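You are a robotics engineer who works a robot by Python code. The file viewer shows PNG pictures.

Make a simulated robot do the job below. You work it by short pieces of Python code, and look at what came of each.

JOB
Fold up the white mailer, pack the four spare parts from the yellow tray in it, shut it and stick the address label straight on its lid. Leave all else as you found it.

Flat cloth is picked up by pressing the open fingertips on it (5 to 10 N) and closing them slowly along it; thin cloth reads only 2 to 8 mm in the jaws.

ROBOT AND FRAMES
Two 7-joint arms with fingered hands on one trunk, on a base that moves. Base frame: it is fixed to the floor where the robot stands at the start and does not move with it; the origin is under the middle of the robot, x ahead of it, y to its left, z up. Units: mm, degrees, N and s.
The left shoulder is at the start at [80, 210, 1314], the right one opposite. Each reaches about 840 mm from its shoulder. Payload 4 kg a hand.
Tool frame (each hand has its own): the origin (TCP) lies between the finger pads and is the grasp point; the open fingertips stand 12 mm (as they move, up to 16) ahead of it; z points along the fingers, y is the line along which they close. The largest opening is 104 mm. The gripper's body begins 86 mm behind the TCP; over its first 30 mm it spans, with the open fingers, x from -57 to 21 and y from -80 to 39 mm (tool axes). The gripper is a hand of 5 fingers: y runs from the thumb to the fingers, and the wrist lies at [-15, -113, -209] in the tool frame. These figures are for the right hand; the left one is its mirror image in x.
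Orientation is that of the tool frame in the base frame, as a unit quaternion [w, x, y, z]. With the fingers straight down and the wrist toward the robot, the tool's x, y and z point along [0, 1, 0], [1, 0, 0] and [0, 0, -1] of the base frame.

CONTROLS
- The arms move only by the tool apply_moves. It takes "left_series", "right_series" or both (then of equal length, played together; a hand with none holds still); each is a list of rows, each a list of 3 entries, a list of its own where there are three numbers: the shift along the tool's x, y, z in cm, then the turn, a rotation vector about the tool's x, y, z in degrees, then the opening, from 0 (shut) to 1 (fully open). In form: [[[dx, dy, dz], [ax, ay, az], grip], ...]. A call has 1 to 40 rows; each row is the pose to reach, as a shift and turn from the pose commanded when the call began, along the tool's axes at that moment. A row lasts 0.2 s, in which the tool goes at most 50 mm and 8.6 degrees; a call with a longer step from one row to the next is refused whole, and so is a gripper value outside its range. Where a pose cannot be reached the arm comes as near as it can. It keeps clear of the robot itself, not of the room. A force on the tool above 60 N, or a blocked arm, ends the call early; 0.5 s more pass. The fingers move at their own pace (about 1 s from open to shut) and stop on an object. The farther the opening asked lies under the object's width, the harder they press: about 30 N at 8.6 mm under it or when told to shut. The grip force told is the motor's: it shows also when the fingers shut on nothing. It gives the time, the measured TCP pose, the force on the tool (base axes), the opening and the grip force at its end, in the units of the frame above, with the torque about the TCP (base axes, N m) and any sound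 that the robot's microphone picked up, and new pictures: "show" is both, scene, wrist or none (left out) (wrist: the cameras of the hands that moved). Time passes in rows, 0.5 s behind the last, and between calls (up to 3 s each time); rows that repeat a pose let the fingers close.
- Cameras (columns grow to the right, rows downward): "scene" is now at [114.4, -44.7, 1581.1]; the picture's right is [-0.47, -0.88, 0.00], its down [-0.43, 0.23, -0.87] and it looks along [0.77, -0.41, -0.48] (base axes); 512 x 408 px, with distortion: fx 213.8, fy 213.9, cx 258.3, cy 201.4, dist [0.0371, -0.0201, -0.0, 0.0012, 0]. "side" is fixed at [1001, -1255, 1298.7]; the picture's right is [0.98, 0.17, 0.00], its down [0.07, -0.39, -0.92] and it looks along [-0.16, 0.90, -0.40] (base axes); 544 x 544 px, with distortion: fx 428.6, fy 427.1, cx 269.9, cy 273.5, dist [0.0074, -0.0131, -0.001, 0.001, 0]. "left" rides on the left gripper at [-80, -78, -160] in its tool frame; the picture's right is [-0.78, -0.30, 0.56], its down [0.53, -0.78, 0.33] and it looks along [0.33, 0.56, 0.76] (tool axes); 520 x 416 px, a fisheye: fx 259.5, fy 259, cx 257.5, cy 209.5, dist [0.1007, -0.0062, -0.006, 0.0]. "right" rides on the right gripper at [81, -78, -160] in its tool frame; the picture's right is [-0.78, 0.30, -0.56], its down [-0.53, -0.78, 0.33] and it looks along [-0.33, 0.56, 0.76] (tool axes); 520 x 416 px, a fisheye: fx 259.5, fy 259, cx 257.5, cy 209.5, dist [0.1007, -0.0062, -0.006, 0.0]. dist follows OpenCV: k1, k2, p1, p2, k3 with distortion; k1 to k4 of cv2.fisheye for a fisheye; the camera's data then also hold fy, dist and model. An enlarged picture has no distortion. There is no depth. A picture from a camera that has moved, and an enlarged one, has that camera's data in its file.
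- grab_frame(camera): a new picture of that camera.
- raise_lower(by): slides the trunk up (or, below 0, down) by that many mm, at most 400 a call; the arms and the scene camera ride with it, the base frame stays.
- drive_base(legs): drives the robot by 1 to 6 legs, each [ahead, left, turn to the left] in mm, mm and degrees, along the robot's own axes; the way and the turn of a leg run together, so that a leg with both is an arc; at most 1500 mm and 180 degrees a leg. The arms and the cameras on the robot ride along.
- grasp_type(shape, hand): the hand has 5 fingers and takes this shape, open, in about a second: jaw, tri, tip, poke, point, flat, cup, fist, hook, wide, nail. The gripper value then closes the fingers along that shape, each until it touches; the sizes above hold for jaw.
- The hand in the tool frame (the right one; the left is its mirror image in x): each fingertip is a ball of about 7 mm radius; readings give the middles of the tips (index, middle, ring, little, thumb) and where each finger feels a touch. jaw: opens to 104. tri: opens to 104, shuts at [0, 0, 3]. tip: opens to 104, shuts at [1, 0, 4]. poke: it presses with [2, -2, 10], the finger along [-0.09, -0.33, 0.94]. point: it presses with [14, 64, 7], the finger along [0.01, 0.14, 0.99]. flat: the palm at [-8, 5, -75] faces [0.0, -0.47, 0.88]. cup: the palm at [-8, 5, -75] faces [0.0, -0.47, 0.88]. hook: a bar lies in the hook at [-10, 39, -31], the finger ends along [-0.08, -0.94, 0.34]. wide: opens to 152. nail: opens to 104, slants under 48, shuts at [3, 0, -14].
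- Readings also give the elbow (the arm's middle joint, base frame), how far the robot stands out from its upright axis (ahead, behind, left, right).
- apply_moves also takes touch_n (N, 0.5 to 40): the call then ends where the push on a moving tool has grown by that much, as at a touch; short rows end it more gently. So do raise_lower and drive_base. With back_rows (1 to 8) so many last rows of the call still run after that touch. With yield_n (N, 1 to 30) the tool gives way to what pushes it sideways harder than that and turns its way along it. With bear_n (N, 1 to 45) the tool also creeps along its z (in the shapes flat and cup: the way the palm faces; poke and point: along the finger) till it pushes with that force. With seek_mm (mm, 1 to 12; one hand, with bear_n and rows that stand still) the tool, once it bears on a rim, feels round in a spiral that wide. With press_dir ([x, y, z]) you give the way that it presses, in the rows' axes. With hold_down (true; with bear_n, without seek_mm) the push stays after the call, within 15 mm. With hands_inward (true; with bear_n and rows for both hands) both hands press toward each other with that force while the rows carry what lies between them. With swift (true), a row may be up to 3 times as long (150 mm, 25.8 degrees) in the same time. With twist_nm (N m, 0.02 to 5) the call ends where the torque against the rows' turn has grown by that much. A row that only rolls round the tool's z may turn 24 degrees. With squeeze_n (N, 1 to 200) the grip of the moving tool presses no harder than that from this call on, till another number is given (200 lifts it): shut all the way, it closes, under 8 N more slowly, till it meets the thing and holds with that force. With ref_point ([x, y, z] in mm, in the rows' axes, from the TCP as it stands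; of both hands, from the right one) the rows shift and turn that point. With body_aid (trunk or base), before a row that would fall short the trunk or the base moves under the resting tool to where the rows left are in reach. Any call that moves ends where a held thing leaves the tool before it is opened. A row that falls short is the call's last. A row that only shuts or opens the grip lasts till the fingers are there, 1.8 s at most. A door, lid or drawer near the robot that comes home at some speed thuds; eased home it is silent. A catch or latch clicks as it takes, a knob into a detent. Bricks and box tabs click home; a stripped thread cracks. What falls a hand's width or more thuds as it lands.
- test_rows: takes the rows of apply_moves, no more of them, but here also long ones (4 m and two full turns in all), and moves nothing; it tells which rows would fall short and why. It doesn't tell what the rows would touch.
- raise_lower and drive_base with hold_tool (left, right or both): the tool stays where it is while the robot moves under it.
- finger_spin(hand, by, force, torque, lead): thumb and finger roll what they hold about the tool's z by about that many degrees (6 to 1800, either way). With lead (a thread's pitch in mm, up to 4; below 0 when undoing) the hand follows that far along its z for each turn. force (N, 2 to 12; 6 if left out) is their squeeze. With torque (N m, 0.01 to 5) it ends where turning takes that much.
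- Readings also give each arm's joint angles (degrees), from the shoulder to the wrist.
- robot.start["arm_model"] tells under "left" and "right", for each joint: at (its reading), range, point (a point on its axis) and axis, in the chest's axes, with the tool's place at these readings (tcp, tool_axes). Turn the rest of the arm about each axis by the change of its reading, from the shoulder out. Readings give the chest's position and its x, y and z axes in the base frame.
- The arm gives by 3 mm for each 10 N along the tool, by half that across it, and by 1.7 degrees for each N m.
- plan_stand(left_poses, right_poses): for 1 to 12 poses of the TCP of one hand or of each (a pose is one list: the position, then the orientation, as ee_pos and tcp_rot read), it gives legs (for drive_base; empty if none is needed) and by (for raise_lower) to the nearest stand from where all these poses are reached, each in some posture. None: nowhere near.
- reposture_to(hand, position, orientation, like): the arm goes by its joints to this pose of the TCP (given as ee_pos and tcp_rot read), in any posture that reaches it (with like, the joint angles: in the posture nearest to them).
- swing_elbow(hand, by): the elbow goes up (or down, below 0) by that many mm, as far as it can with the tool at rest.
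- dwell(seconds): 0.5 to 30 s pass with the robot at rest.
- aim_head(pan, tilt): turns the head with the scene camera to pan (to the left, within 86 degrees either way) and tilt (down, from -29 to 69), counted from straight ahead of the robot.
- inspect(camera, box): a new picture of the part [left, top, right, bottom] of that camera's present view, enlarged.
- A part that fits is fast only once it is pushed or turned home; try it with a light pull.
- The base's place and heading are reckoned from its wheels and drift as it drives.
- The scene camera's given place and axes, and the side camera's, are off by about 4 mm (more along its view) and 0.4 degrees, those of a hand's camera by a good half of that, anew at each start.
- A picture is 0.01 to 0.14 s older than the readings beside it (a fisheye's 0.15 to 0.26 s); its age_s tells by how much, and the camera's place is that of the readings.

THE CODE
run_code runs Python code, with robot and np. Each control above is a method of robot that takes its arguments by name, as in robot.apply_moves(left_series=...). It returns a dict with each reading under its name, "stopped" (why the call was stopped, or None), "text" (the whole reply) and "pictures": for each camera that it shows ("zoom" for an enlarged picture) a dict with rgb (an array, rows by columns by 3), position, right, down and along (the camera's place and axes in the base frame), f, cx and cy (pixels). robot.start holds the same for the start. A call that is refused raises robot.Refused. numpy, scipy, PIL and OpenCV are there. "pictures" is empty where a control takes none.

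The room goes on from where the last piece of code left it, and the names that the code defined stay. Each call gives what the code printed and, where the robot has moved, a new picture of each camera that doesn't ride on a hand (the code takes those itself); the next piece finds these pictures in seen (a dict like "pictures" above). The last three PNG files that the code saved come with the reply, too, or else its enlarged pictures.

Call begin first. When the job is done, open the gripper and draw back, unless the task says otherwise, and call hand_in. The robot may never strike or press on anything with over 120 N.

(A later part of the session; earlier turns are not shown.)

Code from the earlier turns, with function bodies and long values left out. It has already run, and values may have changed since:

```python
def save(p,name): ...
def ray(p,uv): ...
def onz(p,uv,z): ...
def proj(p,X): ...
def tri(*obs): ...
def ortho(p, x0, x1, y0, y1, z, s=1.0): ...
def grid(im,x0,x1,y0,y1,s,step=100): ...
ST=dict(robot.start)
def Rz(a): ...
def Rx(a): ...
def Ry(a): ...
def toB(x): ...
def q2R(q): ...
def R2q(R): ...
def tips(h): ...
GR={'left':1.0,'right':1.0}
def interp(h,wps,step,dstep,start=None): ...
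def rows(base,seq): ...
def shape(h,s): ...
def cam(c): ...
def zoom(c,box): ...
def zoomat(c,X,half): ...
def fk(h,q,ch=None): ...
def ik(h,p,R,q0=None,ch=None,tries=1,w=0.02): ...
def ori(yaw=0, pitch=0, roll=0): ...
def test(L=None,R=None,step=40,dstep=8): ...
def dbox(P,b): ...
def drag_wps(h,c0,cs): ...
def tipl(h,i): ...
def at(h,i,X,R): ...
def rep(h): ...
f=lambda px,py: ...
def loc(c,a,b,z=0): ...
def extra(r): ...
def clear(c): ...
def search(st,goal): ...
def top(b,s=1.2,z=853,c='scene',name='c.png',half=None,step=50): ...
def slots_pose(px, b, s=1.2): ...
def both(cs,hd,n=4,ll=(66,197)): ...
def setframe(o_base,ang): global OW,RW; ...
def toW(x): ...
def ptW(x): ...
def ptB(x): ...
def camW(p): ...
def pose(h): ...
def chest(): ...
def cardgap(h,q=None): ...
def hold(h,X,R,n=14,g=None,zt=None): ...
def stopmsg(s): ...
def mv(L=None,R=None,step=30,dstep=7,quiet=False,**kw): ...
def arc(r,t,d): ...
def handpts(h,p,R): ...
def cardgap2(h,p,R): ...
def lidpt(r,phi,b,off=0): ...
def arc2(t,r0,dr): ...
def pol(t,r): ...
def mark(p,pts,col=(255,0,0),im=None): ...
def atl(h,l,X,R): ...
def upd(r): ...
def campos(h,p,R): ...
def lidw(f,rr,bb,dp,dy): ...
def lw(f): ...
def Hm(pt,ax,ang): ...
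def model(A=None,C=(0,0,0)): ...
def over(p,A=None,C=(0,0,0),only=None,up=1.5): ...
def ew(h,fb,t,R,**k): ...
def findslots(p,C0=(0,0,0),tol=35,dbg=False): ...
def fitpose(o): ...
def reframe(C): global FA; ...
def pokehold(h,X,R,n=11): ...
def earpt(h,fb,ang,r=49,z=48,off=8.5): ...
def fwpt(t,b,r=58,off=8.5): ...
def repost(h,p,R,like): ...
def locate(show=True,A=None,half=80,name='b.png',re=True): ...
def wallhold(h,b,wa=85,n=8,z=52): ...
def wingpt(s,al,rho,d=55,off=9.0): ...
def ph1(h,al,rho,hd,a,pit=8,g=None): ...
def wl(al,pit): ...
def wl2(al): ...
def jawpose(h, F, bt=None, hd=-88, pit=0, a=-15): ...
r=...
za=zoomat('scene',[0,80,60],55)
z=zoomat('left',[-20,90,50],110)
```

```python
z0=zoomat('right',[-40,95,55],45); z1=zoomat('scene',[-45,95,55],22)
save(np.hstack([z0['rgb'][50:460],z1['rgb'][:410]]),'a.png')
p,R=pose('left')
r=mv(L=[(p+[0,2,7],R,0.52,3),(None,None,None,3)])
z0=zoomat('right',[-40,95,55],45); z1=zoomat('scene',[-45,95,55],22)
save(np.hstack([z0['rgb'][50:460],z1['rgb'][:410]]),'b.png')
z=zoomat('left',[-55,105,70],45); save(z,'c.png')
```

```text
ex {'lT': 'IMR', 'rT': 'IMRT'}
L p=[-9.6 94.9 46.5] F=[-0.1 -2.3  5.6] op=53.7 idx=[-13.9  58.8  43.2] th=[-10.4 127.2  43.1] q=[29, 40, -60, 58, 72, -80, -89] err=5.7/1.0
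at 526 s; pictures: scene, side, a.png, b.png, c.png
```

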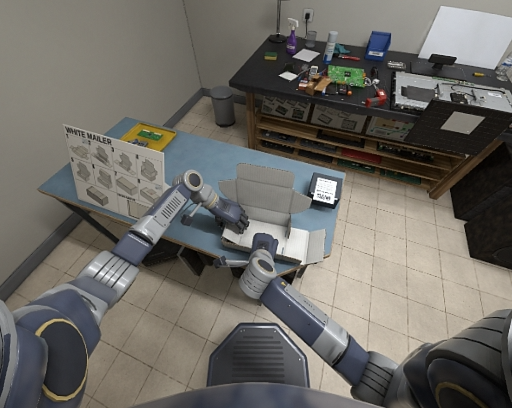

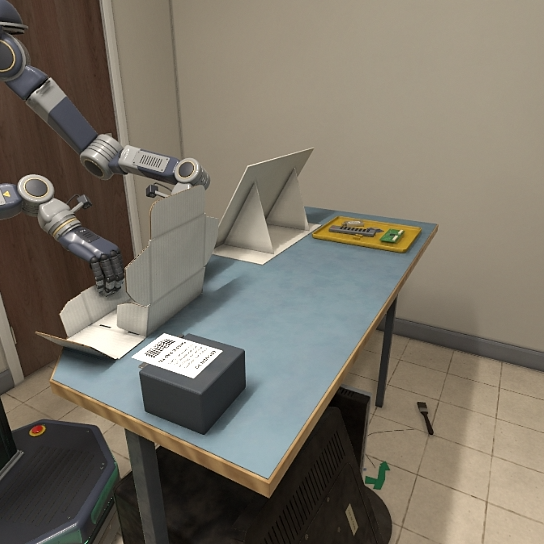

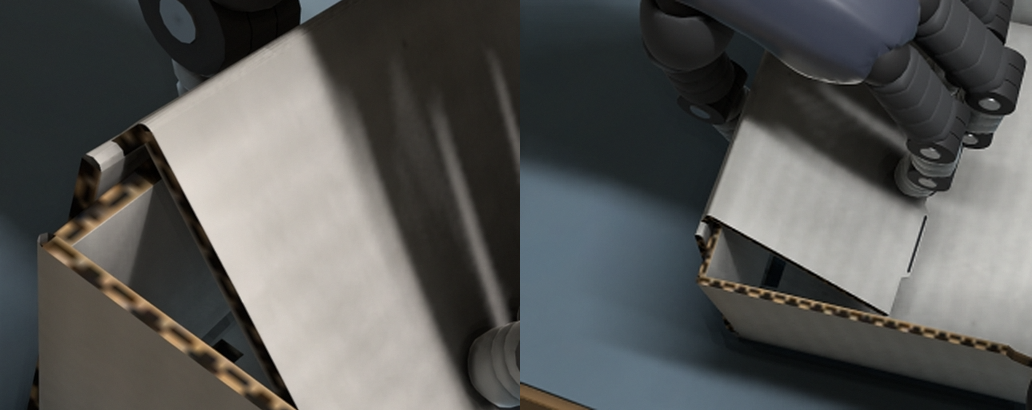

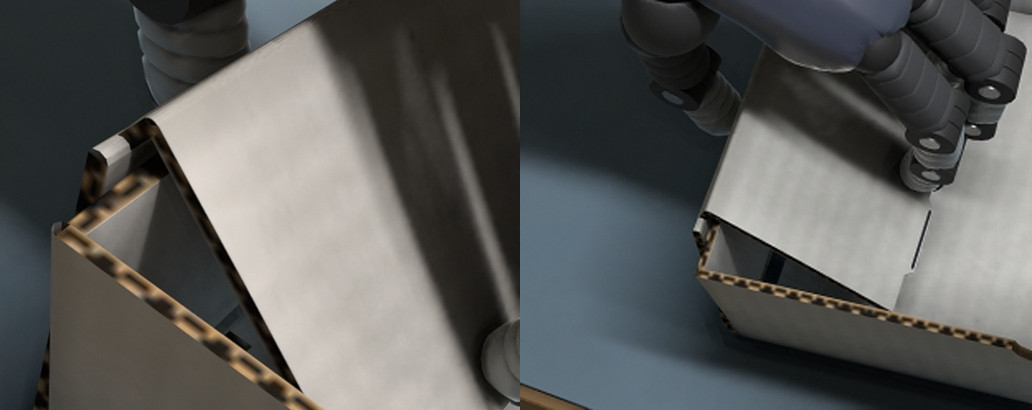

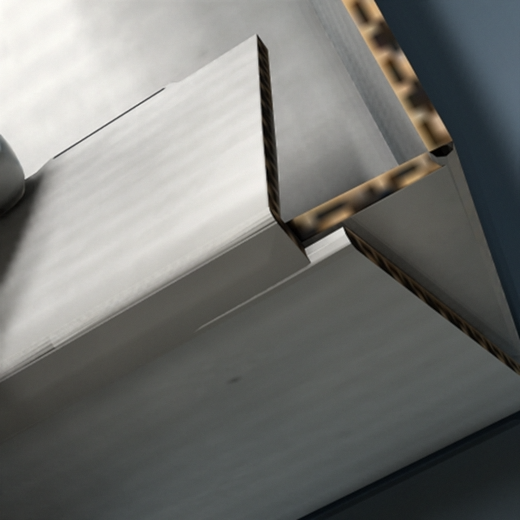

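```python
p,R=pose('right')
r=mv(R=[(p+[6,0,0],Ry(3)@R,None,5),(None,None,None,3)],bear_n=8,hold_down=True)
print(rep('left'))
z0=zoomat('right',[-40,95,55],45); z1=zoomat('scene',[-45,95,55],22)
save(np.hstack([z0['rgb'][50:460],z1['rgb'][:410]]),'b.png')
za=zoomat('scene',[0,30,50],60); print(findslots(za)); save(over(za,dict(fw=88,sL=90,rL=138),only=['fw','bw','sL','rL','slot']),'a.png')
```

```text
ex {'lT': 'IMR', 'rT': 'IMRT'}
R p=[-67.  -25.5  50.3] F=[-0.8  2.5  8. ] op=4.7 idx=[-59.3 -21.4  47.8] th=[-71.1 -26.3  48.7] q=[-21, 0, -27, 94, -35, -72, 62] err=1.7/0.3
L p=[-10.   94.4  46.4] F=[ 0.8 -3.   4.8] op=53.9 idx=[-15.   59.6  42.3] th=[-10.8 126.7  43. ] q=[29, 40, -60, 58, 72, -80, -89]
[((35, -102.4), array([  35.3, -102.5]))]
at 528 s; pictures: scene, side, b.png, a.png
```

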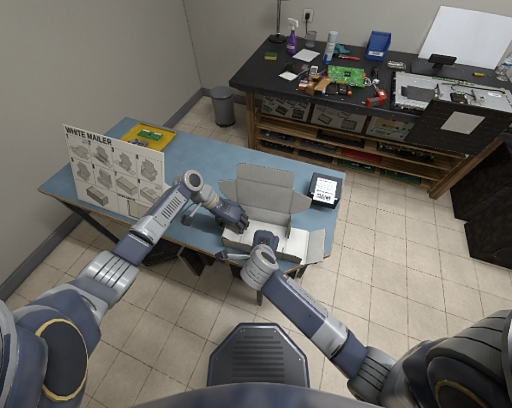

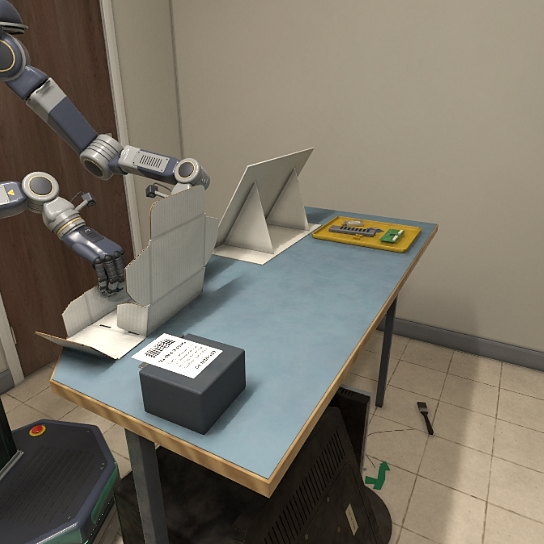

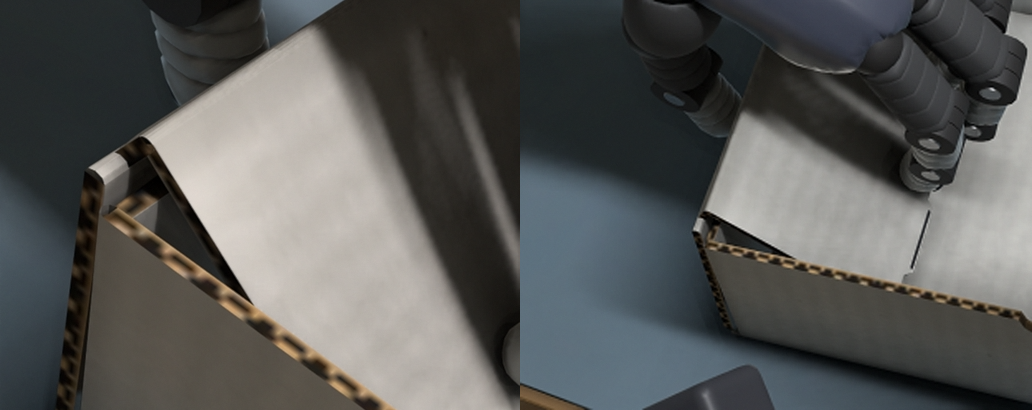

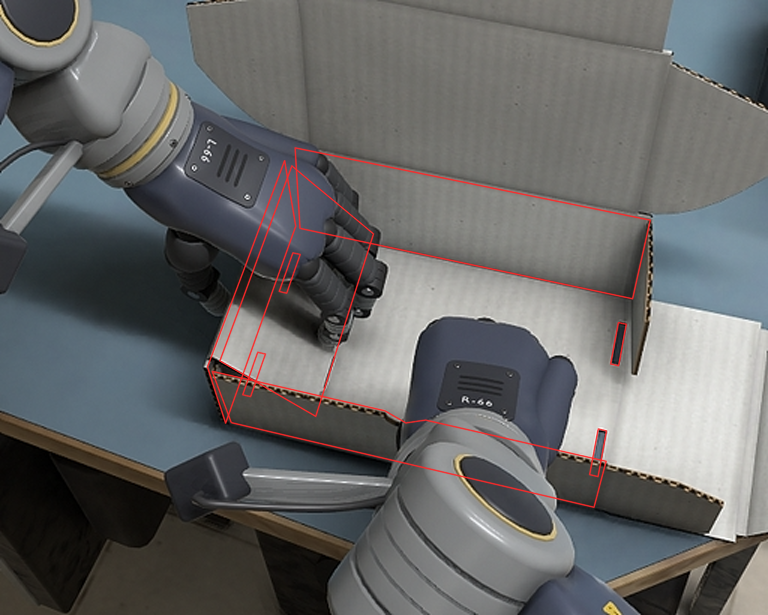

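```python
r=mv(L=[jawpose('left',wingpt(1,88,124,53),124,a=-22)+(4,),(None,None,None,3)],step=5)
p,R=pose('right')
mv(R=[(p+[0,0,1],R,0.3,3),(None,None,0.35,2)],squeeze_n=200,quiet=True)
mv(R=[(p+[0,-5,65],R),([-30,-170,160],ori(0,0,35))],quiet=True)
RR=ori(0,0,62)
w=[([85,-205,180],RR,0.4),([86,-143,152],RR,0.4)]
test(R=w)
r=mv(R=w[:1])
za=zoomat('scene',[30,-20,80],85); print(findslots(za)); save(over(za,dict(fw=86,sL=88,rL=124)),'a.png')
```

```text
ex {'lT': 'M', 'rT': 'IMRT'}
L p=[-16.7  92.3  57.5] F=[-0.6 -0.5  0.5] op=49.8 idx=[-21.2  59.   53.1] th=[-17.4 123.2  54.6] q=[31, 39, -60, 64, 69, -82, -85] err=4.9/0.6
every row is in reach
right fingertips at the last pose, as now bent (base frame): [[675.0, -637.0, 1006.0], [673.0, -644.0, 991.0], [672.0, -656.0, 978.0], [669.0, -673.0, 970.0], [625.0, -629.0, 1001.0]]
  ex {'lT': 'M'}
R p=[  87.5 -206.3  180.3] F=[-0.7 -0.6  0. ] op=39.6 idx=[ 115.3 -199.5  183.6] th=[  59.8 -204.2  178.5] q=[10, 7, 25, 90, 63, -75, -5] err=2.9/0.3
[((35, -102.4), array([  35.2, -102.3]))]
at 538 s; pictures: scene, side, a.png
```

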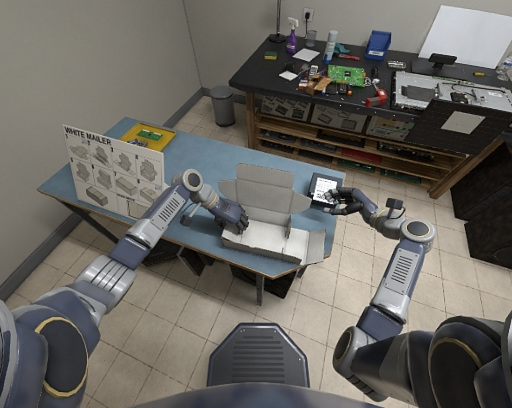

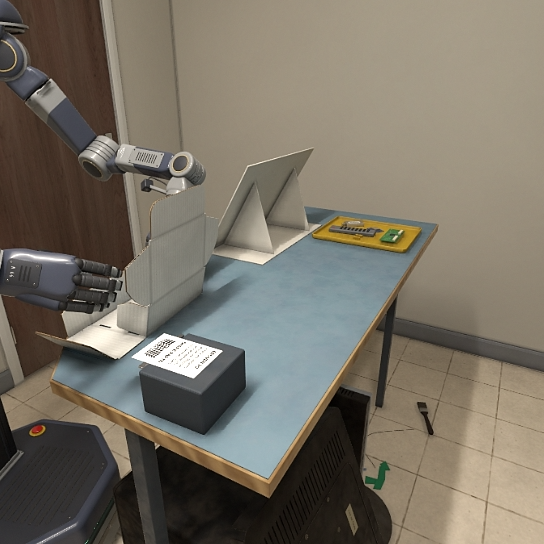

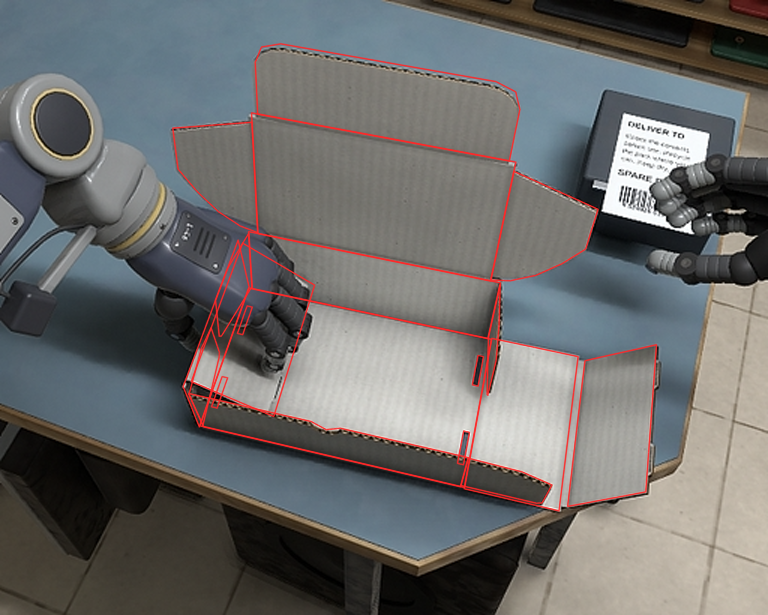

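```python
r=mv(R=[([88,-143,152],RR,0.4)],step=12,quiet=True)
r=mv(R=[([88,-143,152],RR,0.1,4),(None,None,0.1,2),([60,-143,152],RR,0.1,8)])
za=zoomat('scene',[30,-20,80],75); print(findslots(za)); save(over(za,dict(fw=86,bw=90,sL=88,rL=124),only=['bw','lid','eBR','slot','fw']),'a.png')
```

```text
ex {'lT': 'MT'}
  STOP stopped in row 14 (right hand): the held thing left the tool of 14
R p=[  60.6 -142.4  150.5] F=[-0.3  0.9  0.5] op=12.2 idx=[  72.5 -135.7  153.7] th=[  48.3 -140.8  149.7] q=[2, -2, 19, 93, 65, -60, -4] err=1.8/0.3
[]
at 543 s; pictures: scene, side, a.png
```

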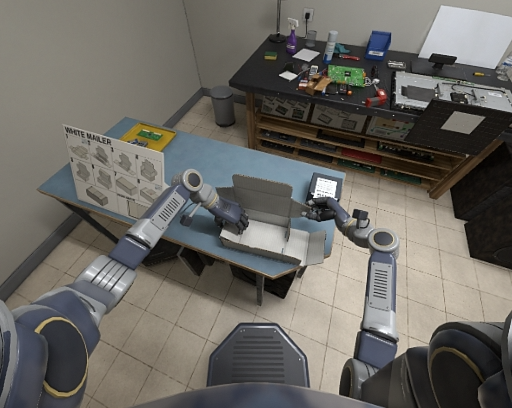

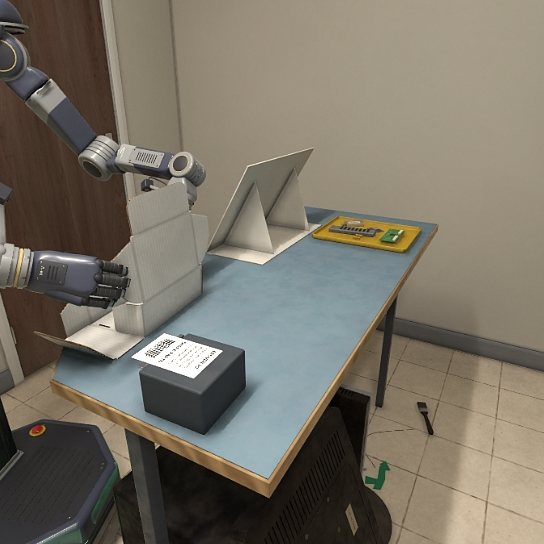

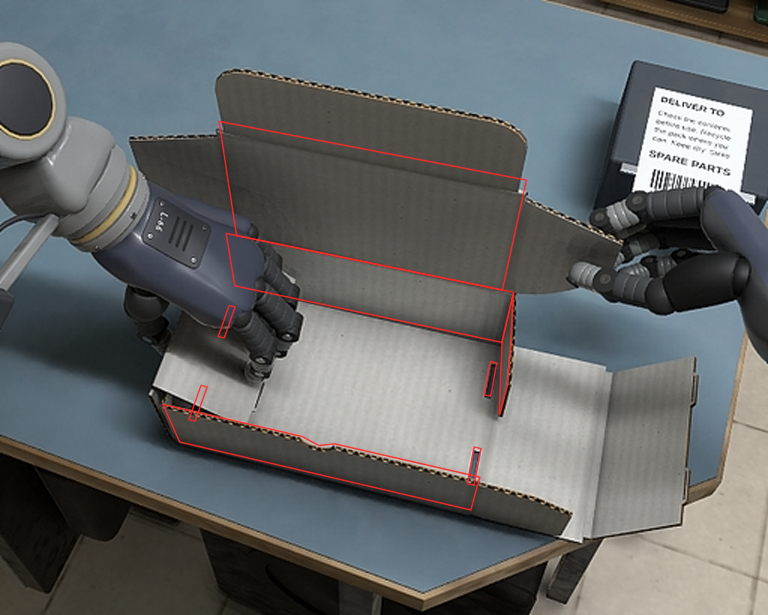

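```python
J=lambda al,rho,d,bt,n=4: jawpose('left',wingpt(1,al,rho,d),bt,a=-20)+(n,)
r=mv(L=[J(89,134,54,121),J(90,143,55,120),(None,None,None,2)],squeeze_n=15)
print(ST['left_gripper_force'])
if np.linalg.norm(ST['left_contact_force'])<7:
    r=mv(L=[J(90,152,56,120),J(90,160,56,120),(None,None,None,2)]); print(ST['left_gripper_force'])
za=zoomat('scene',[-10,70,50],45); save(over(za,dict(fw=86,bw=90,sL=90,rL=160),only=['rL','slot']),'a.png')
z=zoomat('left',[-45,100,60],70); save(z,'c.png')
```

```text
ex {'lT': 'IRT'}
L p=[-15.5  91.7  44. ] F=[0.5 0.5 1. ] op=40.4 idx=[-20.   64.8  40. ] th=[-16.8 118.9  41.3] q=[30, 38, -60, 61, 70, -80, -87] err=1.3/0.3
1.0
  ex {'lT': 'IM'}
L p=[-16.4  97.3  30.3] F=[-0.3 -0.7  0.9] op=29.2 idx=[-22.2  75.3  27.2] th=[-17.1 120.6  27. ] q=[30, 38, -60, 58, 70, -80, -91] err=1.8/0.4
0.0
at 548 s; pictures: scene, side, a.png, c.png
```

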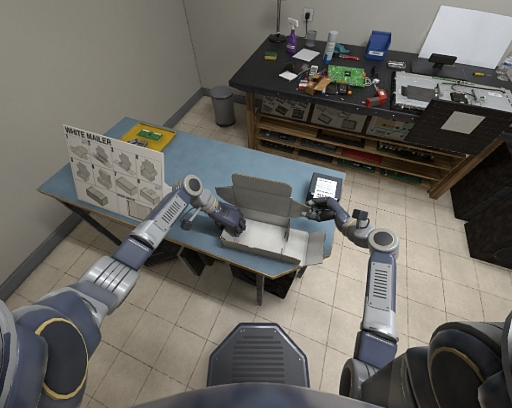

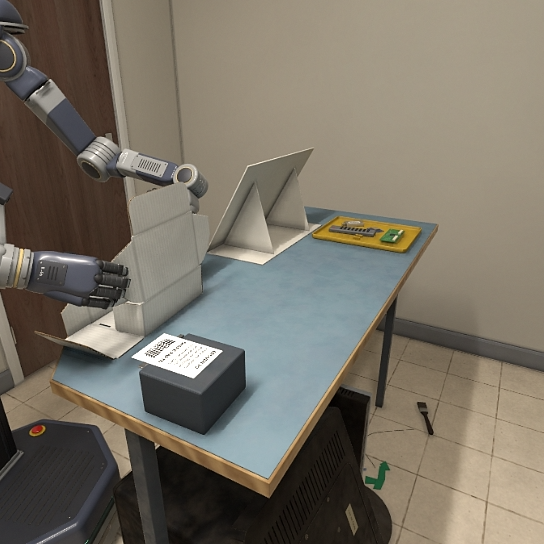

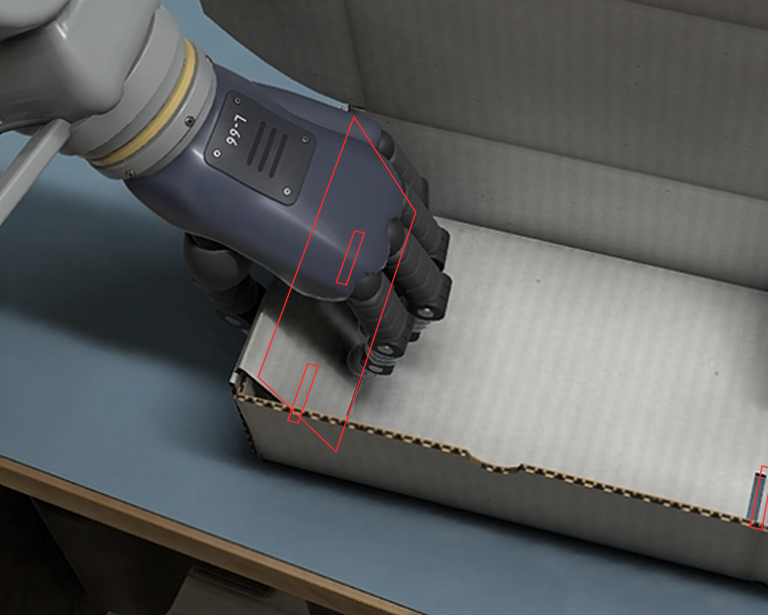

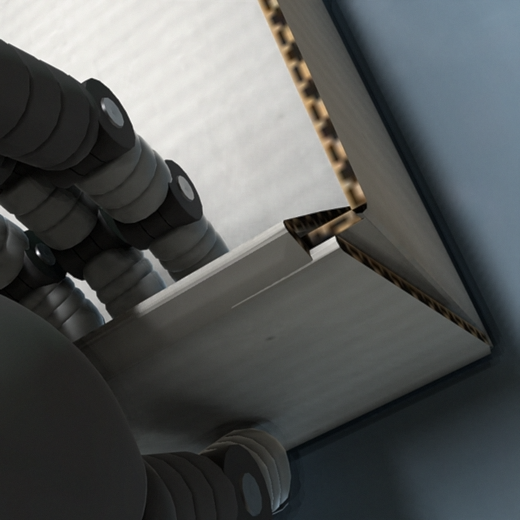

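```python
p,R=pose('left')
r=mv(L=[([p[0],102,27],R,0.2,4),([p[0],106,25],R,0.1,4),([p[0],108,25],R,0.0,3),(None,None,0,4)],squeeze_n=25)
print(ST['left_gripper_force']); print([l for l in r['text'].split('\n') if 'sound' in l or 'click' in l])
za=zoomat('scene',[-10,70,50],45); save(za,'a.png')
z=zoomat('left',[-45,100,60],70); save(z,'c.png')
```

```text
ex {'lT': 'IMRLT', 'rT': 'M'}
L p=[-16.3 107.9  25.5] F=[-1.3 -1.4  1.6] op=13.8 idx=[-21.6  94.3  22.5] th=[-16.4 114.3  24.8] q=[30, 38, -59, 56, 70, -80, -93] err=0.5/0.3
25.0
[]
at 551 s; pictures: scene, side, a.png, c.png
```

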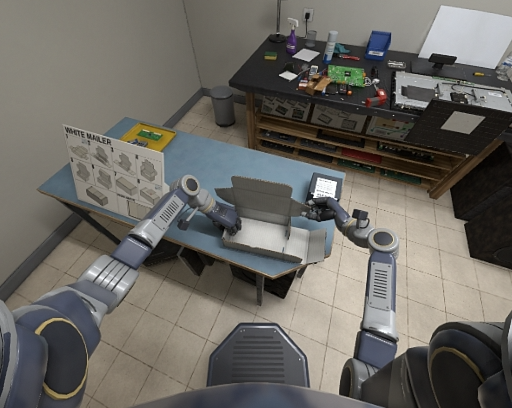

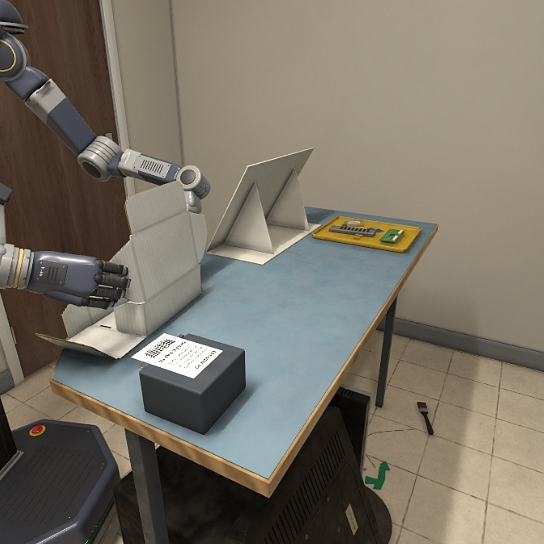

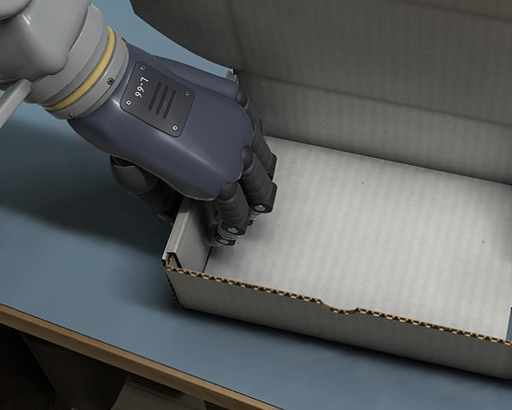

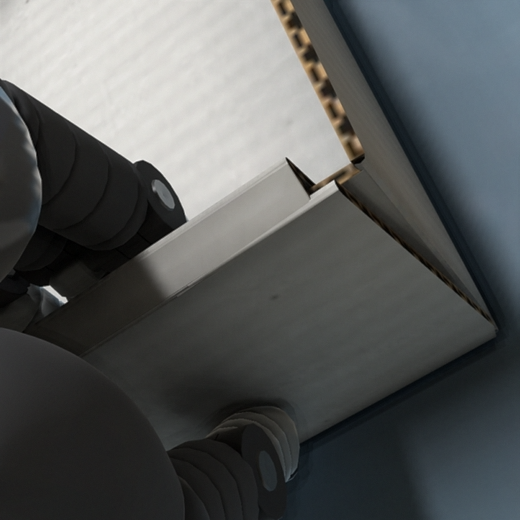

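```python
print('\n'.join(l for l in r['text'].split('\n') if not l.startswith('right_') and 'chest' not in l))
z1=zoomat('scene',[-30,95,30],22); save(z1,'a.png')
z0=zoomat('right',[-20,100,20],60); save(z0,'b.png')
```

```text
t: 551.1
left_ee_pos: [602.9, -369.2, 875.5]
left_tcp_rot: [-0.001, 0.995, -0.097, -0.003]
left_contact_force: [-1.6, -1.1, 1.6]
left_mean force: [-1.45, -1.49, 2.11]
left_ft_torque: [0.06, 0.05, -0.18]
left_opening: 13.8
left_gripper_force: 25.0
left_shape: jaw
left_fingertips: [[-5.7, 13.5, 3.0], [12.3, 13.6, 2.3], [26.9, 13.5, -0.3], [42.5, 13.3, -12.6], [0.0, -6.4, 0.7]]
left_touch: [[-5.4, 8.6, 2.6], [12.2, 9.9, 3.2], [26.2, 8.8, -0.9], [41.8, 9.5, -12.1], [-0.5, -1.8, 1.4]]
left_joint angles: [30.0, 38.5, -59.1, 55.8, 70.4, -79.7, -92.8]
left_elbow: [354.2, -173.0, 1122.7]
left joints allow a turn about the tool's z of: [90.0, -250.0]
trunk travel left (down, up): [-738.0, 102.0]
robot x, y, heading: [133.0, -488.5, 1.0]
stands out: [555.0, 270.0, 385.0, 369.0]
head pan, tilt: [0.0, 54.9]
at 551 s; pictures: a.png, b.png
```

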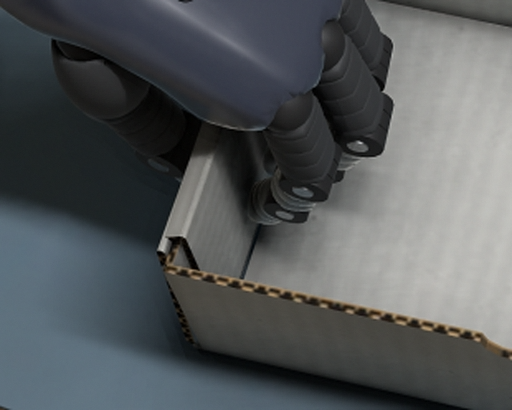

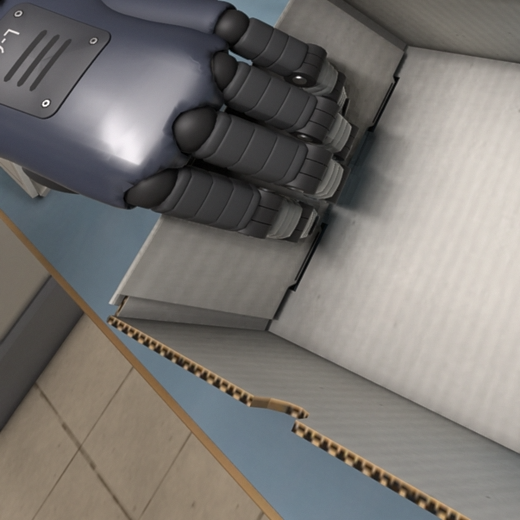

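```python
z0=zoomat('right',[0,102,8],32)
p,R=pose('left')
r=mv(L=[(p,R,0.15,3),(p+[0,-3,0],R,0.4,5),(None,None,None,3)],squeeze_n=200)
z1=zoomat('right',[0,102,8],32); save(np.hstack([z0['rgb'],z1['rgb']]),'b.png')
z2=zoomat('scene',[-30,95,30],30); save(z2,'a.png')
```

```text
ex {'lT': 'M'}
L p=[-16.6 104.2  25.4] F=[-0.2 -0.2  1.1] op=42.6 idx=[-22.1  76.4  20.9] th=[-17.7 132.7  22.5] q=[30, 38, -59, 56, 70, -79, -92] err=0.7/0.3
at 554 s; pictures: scene, side, b.png, a.png
```

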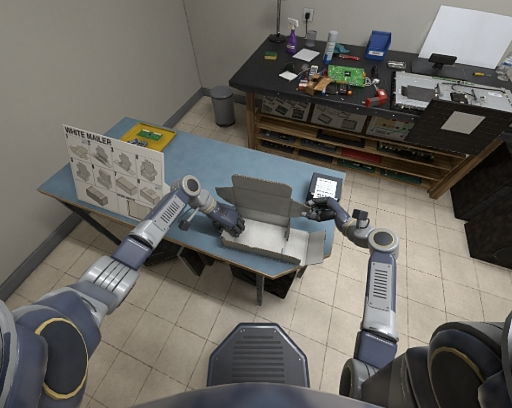

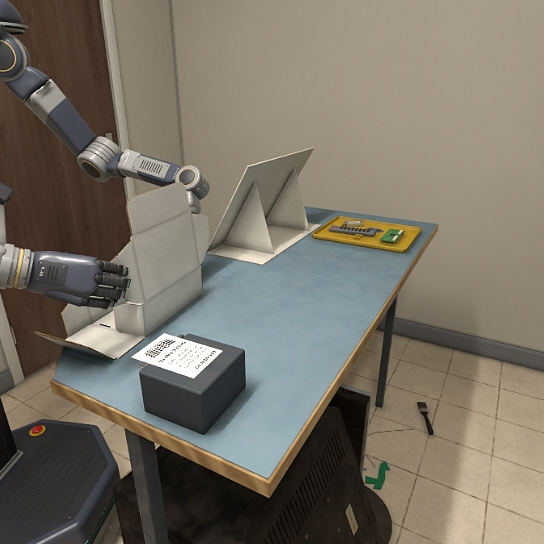

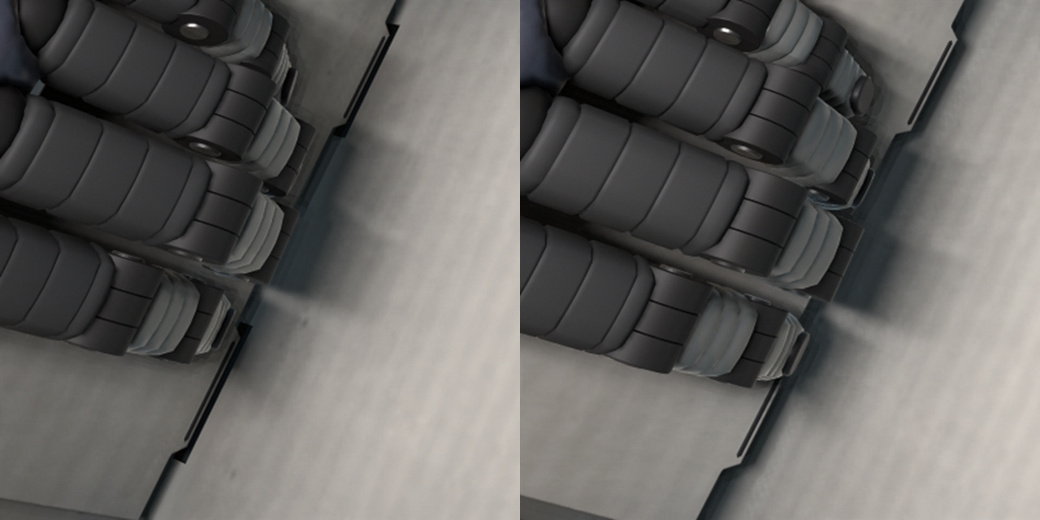

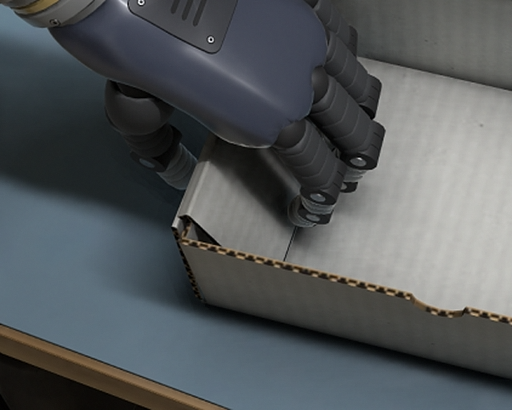

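```python
p,R=pose('left')
r=mv(L=[([p[0],104,28],R,0.2,4),([p[0],106,28],R,0.1,4),([p[0],107,28],R,0.0,3),(None,None,0,4)],squeeze_n=25)
z0=zoomat('right',[0,102,8],32)
r=mv(L=[(None,None,0,10)],bear_n=16)
print(ST['left_gripper_force'],ST['left_opening'])
z1=zoomat('right',[0,102,8],32); save(np.hstack([z0['rgb'],z1['rgb']]),'b.png')
z=zoomat('left',[-55,105,70],40); save(z,'c.png')
```

```text
ex {'lT': 'IMLT'}
L p=[-15.3 109.1  27.3] F=[-0.5 -0.8 -0.1] op=11.3 idx=[-21.7  97.   24.5] th=[-16.3 115.3  25.6] q=[30, 38, -59, 56, 70, -80, -92] err=2.6/0.2
  ex {'lT': 'IMLT'}
L p=[-15.4 108.2  23.7] F=[-1.   1.5 16.5] op=11.9 idx=[-21.   96.6  20.7] th=[-16.2 115.   22.7] q=[30, 38, -58, 55, 71, -79, -94] err=3.7/0.6
24.6 11.9
at 560 s; pictures: scene, side, b.png, c.png
```

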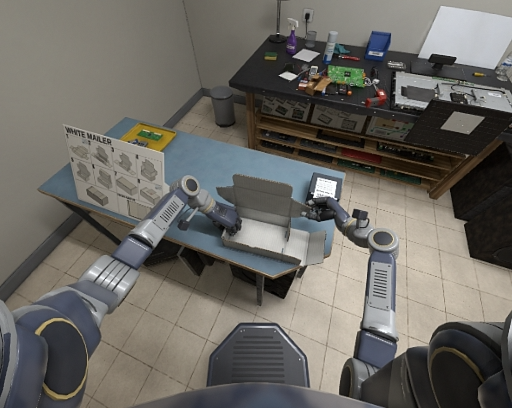

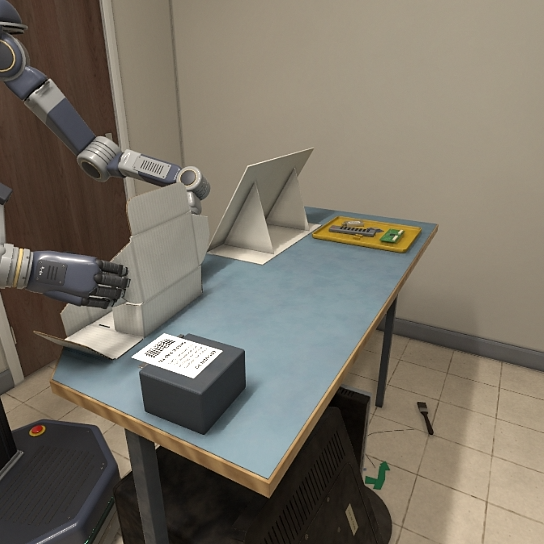

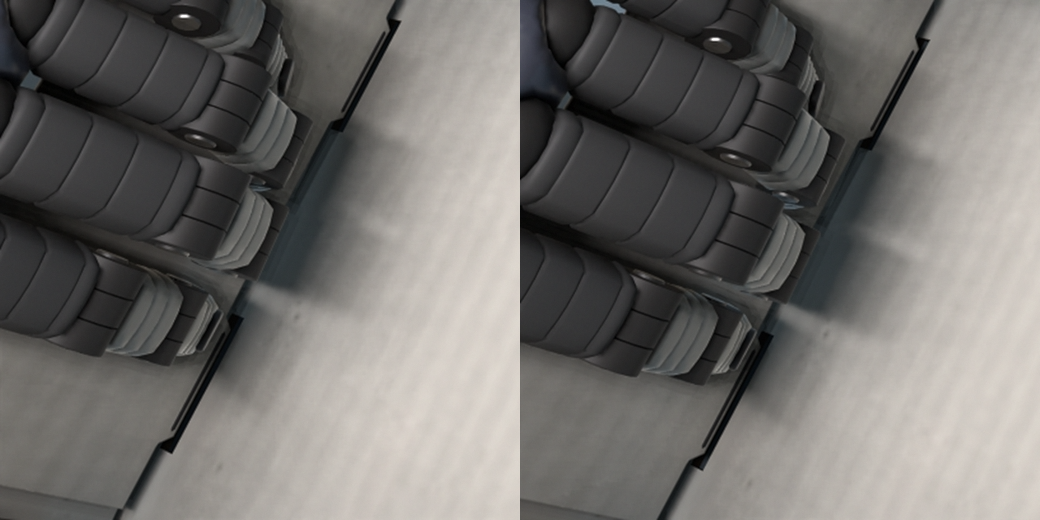

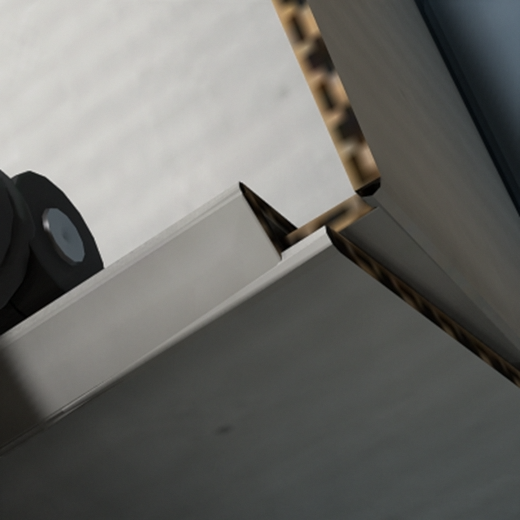

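```python
X=[-64,106,72]
ZA=zoomat('scene',X,12); ZB=zoomat('right',X,22); ZC=zoomat('left',X,25)
print(ZA['position'],ZB['position'],ZC['position'])
save(ZA,'a.png'); save(np.hstack([ZB['rgb'],ZC['rgb']]),'b.png')
ZD=zoomat('right',[-35,102,3],16); ZE=zoomat('right',[50,103,60],30); save(np.hstack([ZD['rgb'],ZE['rgb']]),'c.png')
```

```text
[-347.   -88.8  742.6] [ -19.  -247.   296.6] [-98.  184.3 183.8]
at 560 s; pictures: a.png, b.png, c.png
```

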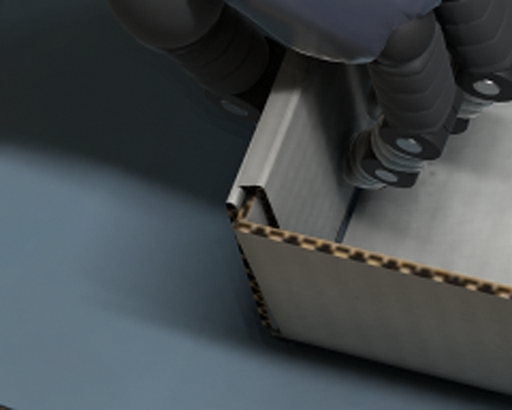

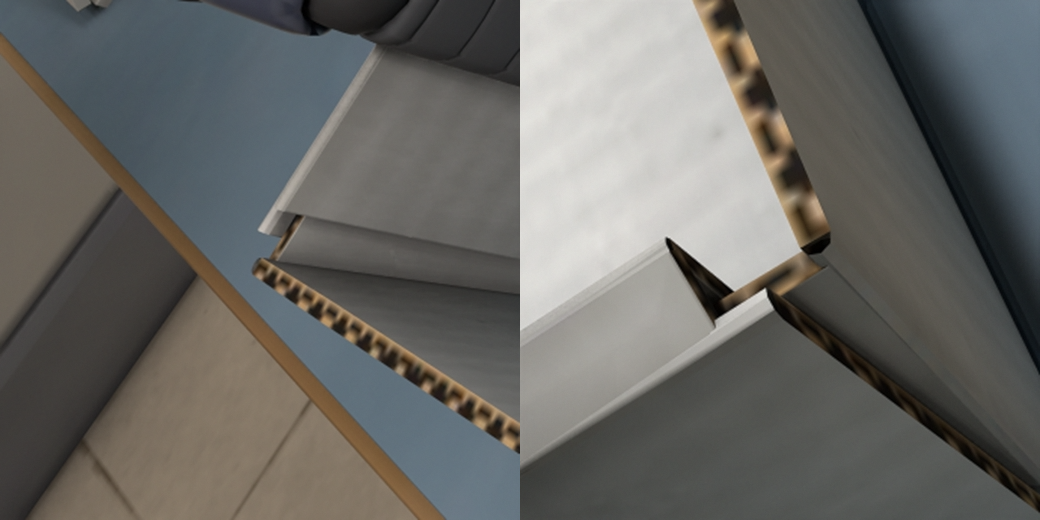

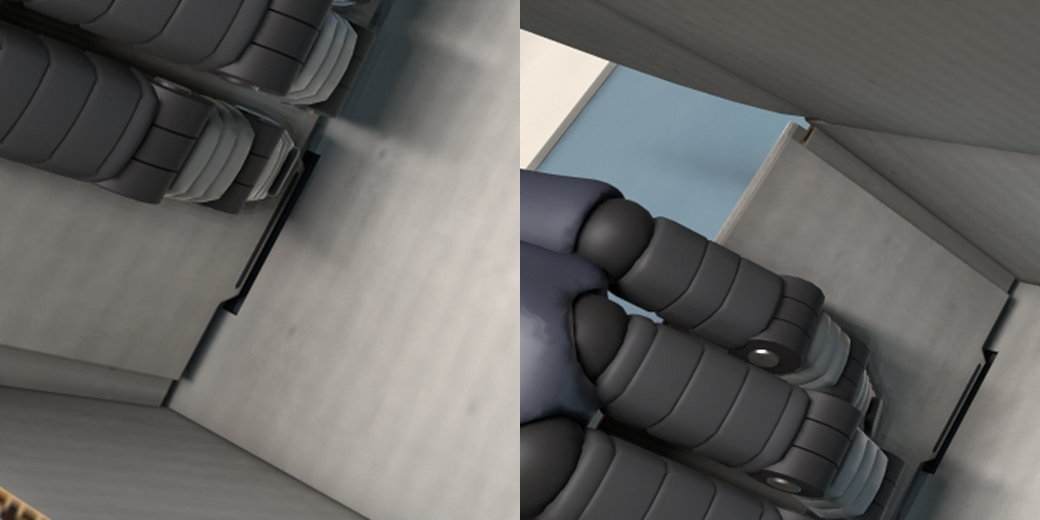

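```python
r=mv(L=[(None,None,0,8)],bear_n=5,squeeze_n=12,hold_down=True)
p,R=pose('right')
mv(R=[(p+[8,0,0],R,0.45,4),(p+[8,-65,25],R),([-60,-200,190],ori(20,10,25)),([-130,-60,150],ori(35,40))],quiet=True)
shape('right','poke'); 
RH=ori(38,52); PKR=[2.4,1,2.7]
mv(R=[atl('right',PKR,[-100,60,80],RH),atl('right',PKR,[-92,68,62],RH)])
print(campos('left',*pose('left')),campos('right',*pose('right')))
za=zoomat('scene',[0,20,60],65); print(findslots(za)); save(over(za,dict(fw=85,bw=89,sL=90,rL=180,eFL=90,eBL=90),only=['fw','bw','rL','slot']),'a.png')
```

```text
ex {'lT': 'IMRLT'}
L p=[-15.3 107.7  24.2] F=[-0.3 -1.   5.1] op=12.0 idx=[-21.   96.1  21.1] th=[-17.  116.   21.9] q=[30, 38, -59, 56, 70, -80, -93] err=0.7/0.3
  ex {'lT': 'IMRT'}
R p=[-91.4  65.7  62.8] F=[0.5 0.1 1.4] op=0.1 idx=[-90.4  69.9  62.2] th=[-121.9   49.1   85.6] q=[3, -14, -46, 71, 31, 36, -37] err=1.8/0.3
[-97.1 184.3 183.8] [-278.7   22.6   98.9]
[]
at 569 s; pictures: scene, side, a.png
```

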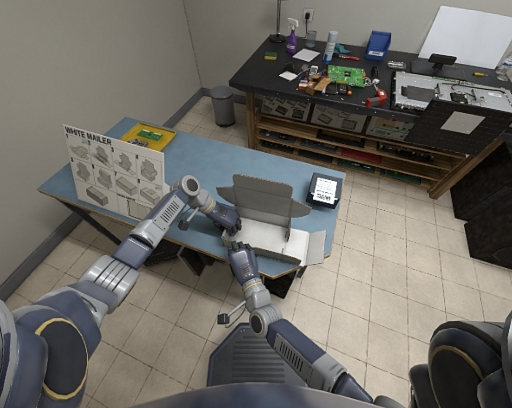

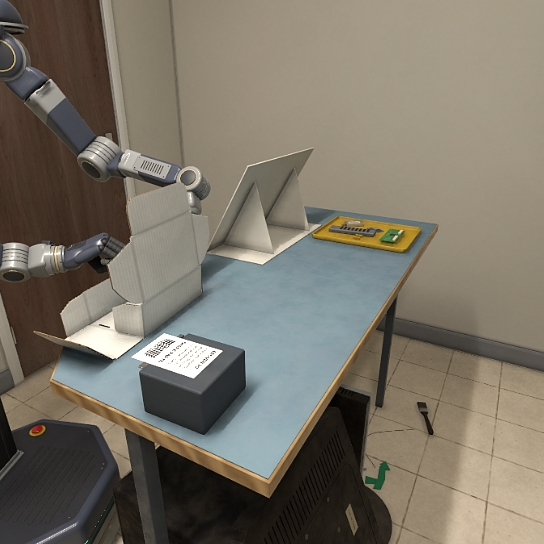

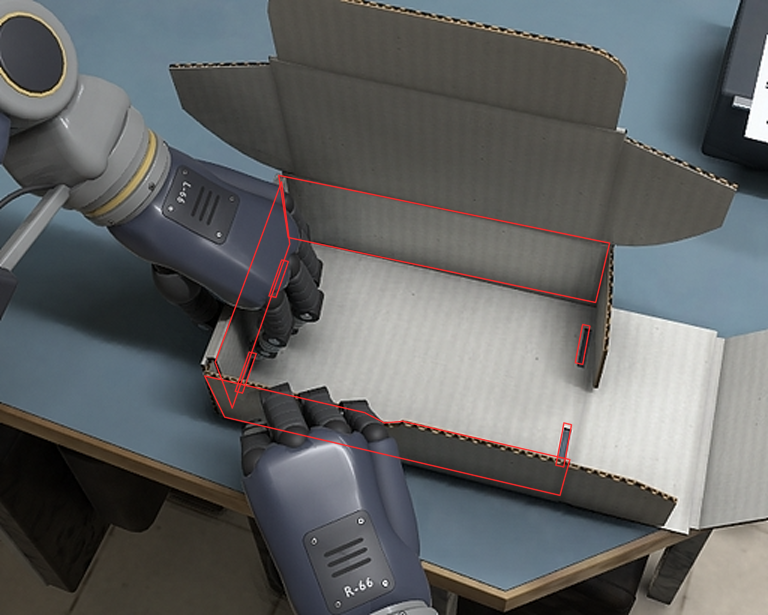

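```python
p,R=pose('right')
r=mv(R=[(p+[16,0,0],R)],step=1.5,touch_n=6)
z=zoomat('left',[-64,95,70],45)
r=mv(R=[(p+[0,0,5],R),atl('right',PKR,[-85,85,100],RH)],quiet=True)
z2=zoomat('left',[-64,95,70],45); save(np.hstack([z['rgb'],z2['rgb']]),'b.png')
```

```text
ex {'lT': 'IMRT', 'rT': 'I'}
R p=[-76.4  65.7  63.6] F=[-2.2  0.5  0.4] op=0.1 idx=[-77.1  68.3  61.9] th=[-106.9   49.    86.5] q=[3, -13, -45, 71, 32, 34, -36] err=1.3/0.1
at 573 s; pictures: scene, side, b.png
```

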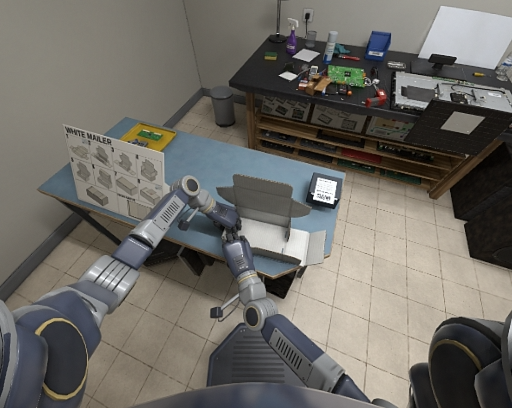

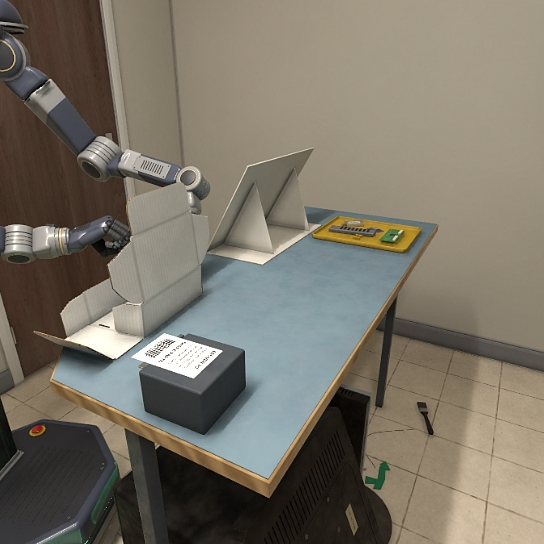

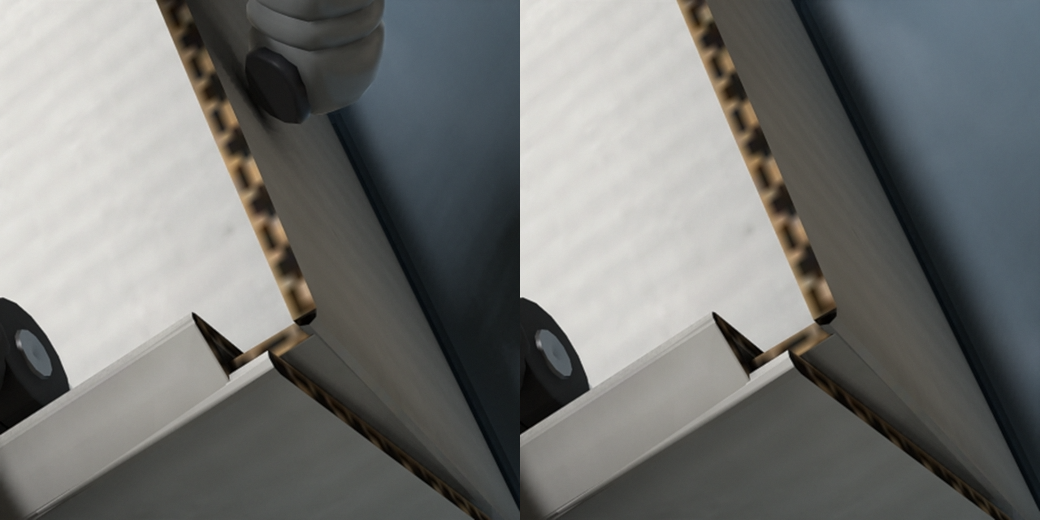

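```python
mv(R=[atl('right',PKR,[-88,70,75],RH),atl('right',PKR,[-83,70,62],RH)],quiet=True)
p,R=pose('right')
r=mv(R=[(p+[15,0,0],R)],step=1.2,touch_n=8)
z=zoomat('left',[-64,95,70],45)
r=mv(R=[(p+[0,0,5],R),atl('right',PKR,[-85,85,100],RH)],quiet=True)
z2=zoomat('left',[-64,95,70],45); save(np.hstack([z['rgb'],z2['rgb']]),'b.png')
```

```text
ex {'lT': 'IMRT', 'rT': 'I'}
R p=[-71.3  66.   62.1] F=[-5.8 -1.6 -0.5] op=0.1 idx=[-73.9  67.9  57.2] th=[-101.5   49.4   85.4] q=[3, -12, -45, 71, 33, 33, -37] err=2.9/0.4
at 578 s; pictures: scene, side, b.png
```

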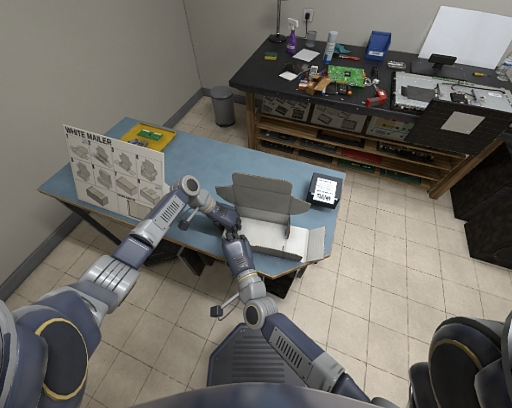

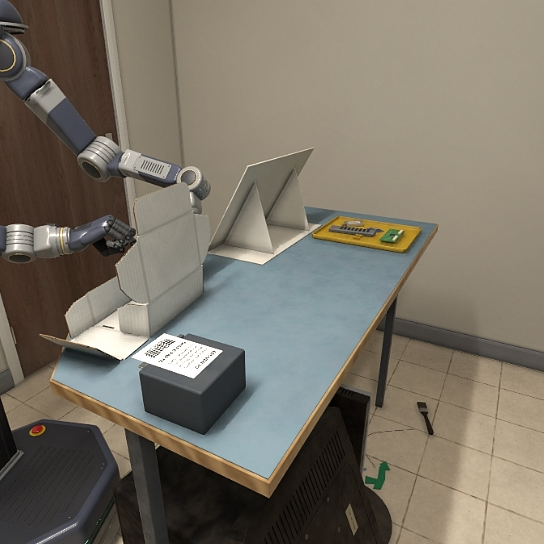

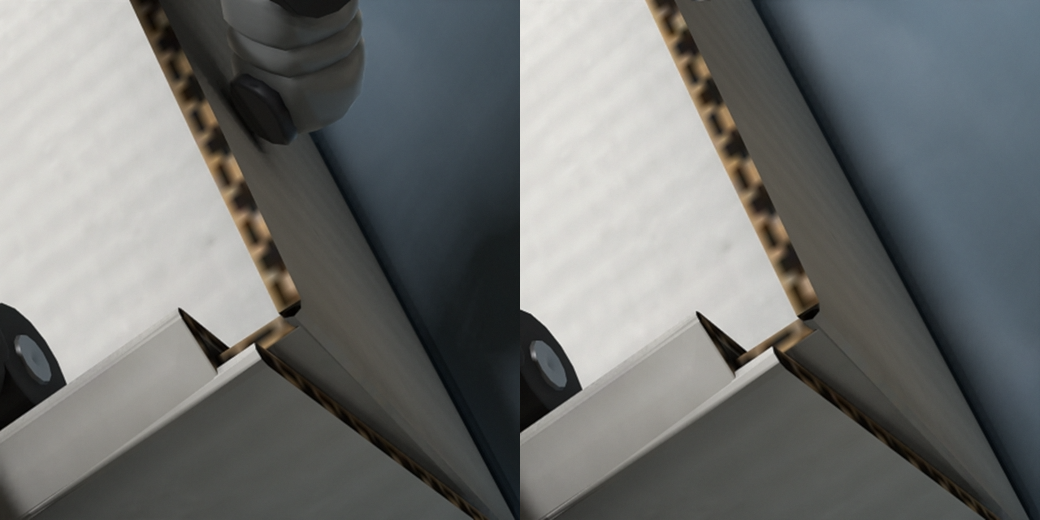

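```python
RH=ori(35,50)
r=mv(R=[atl('right',PKR,[-66,102,102],RH),atl('right',PKR,[-52,104,94],RH)],step=5,touch_n=3)
z=zoomat('left',[-55,105,80],55); z2=zoomat('right',[-55,105,80],45); save(np.hstack([z['rgb'],z2['rgb']]),'b.png')
za=zoomat('scene',[-45,100,75],22); save(za,'a.png')
```

```text
ex {'lT': 'IMRT'}
R p=[-53.7 100.2  92.6] F=[-0.1  0.3  0.6] op=0.1 idx=[-53.9 103.2  90. ] th=[-84.3  85.5 116.6] q=[28, -8, -75, 73, 55, 32, -58] err=2.5/0.4
at 580 s; pictures: scene, side, b.png, a.png
```

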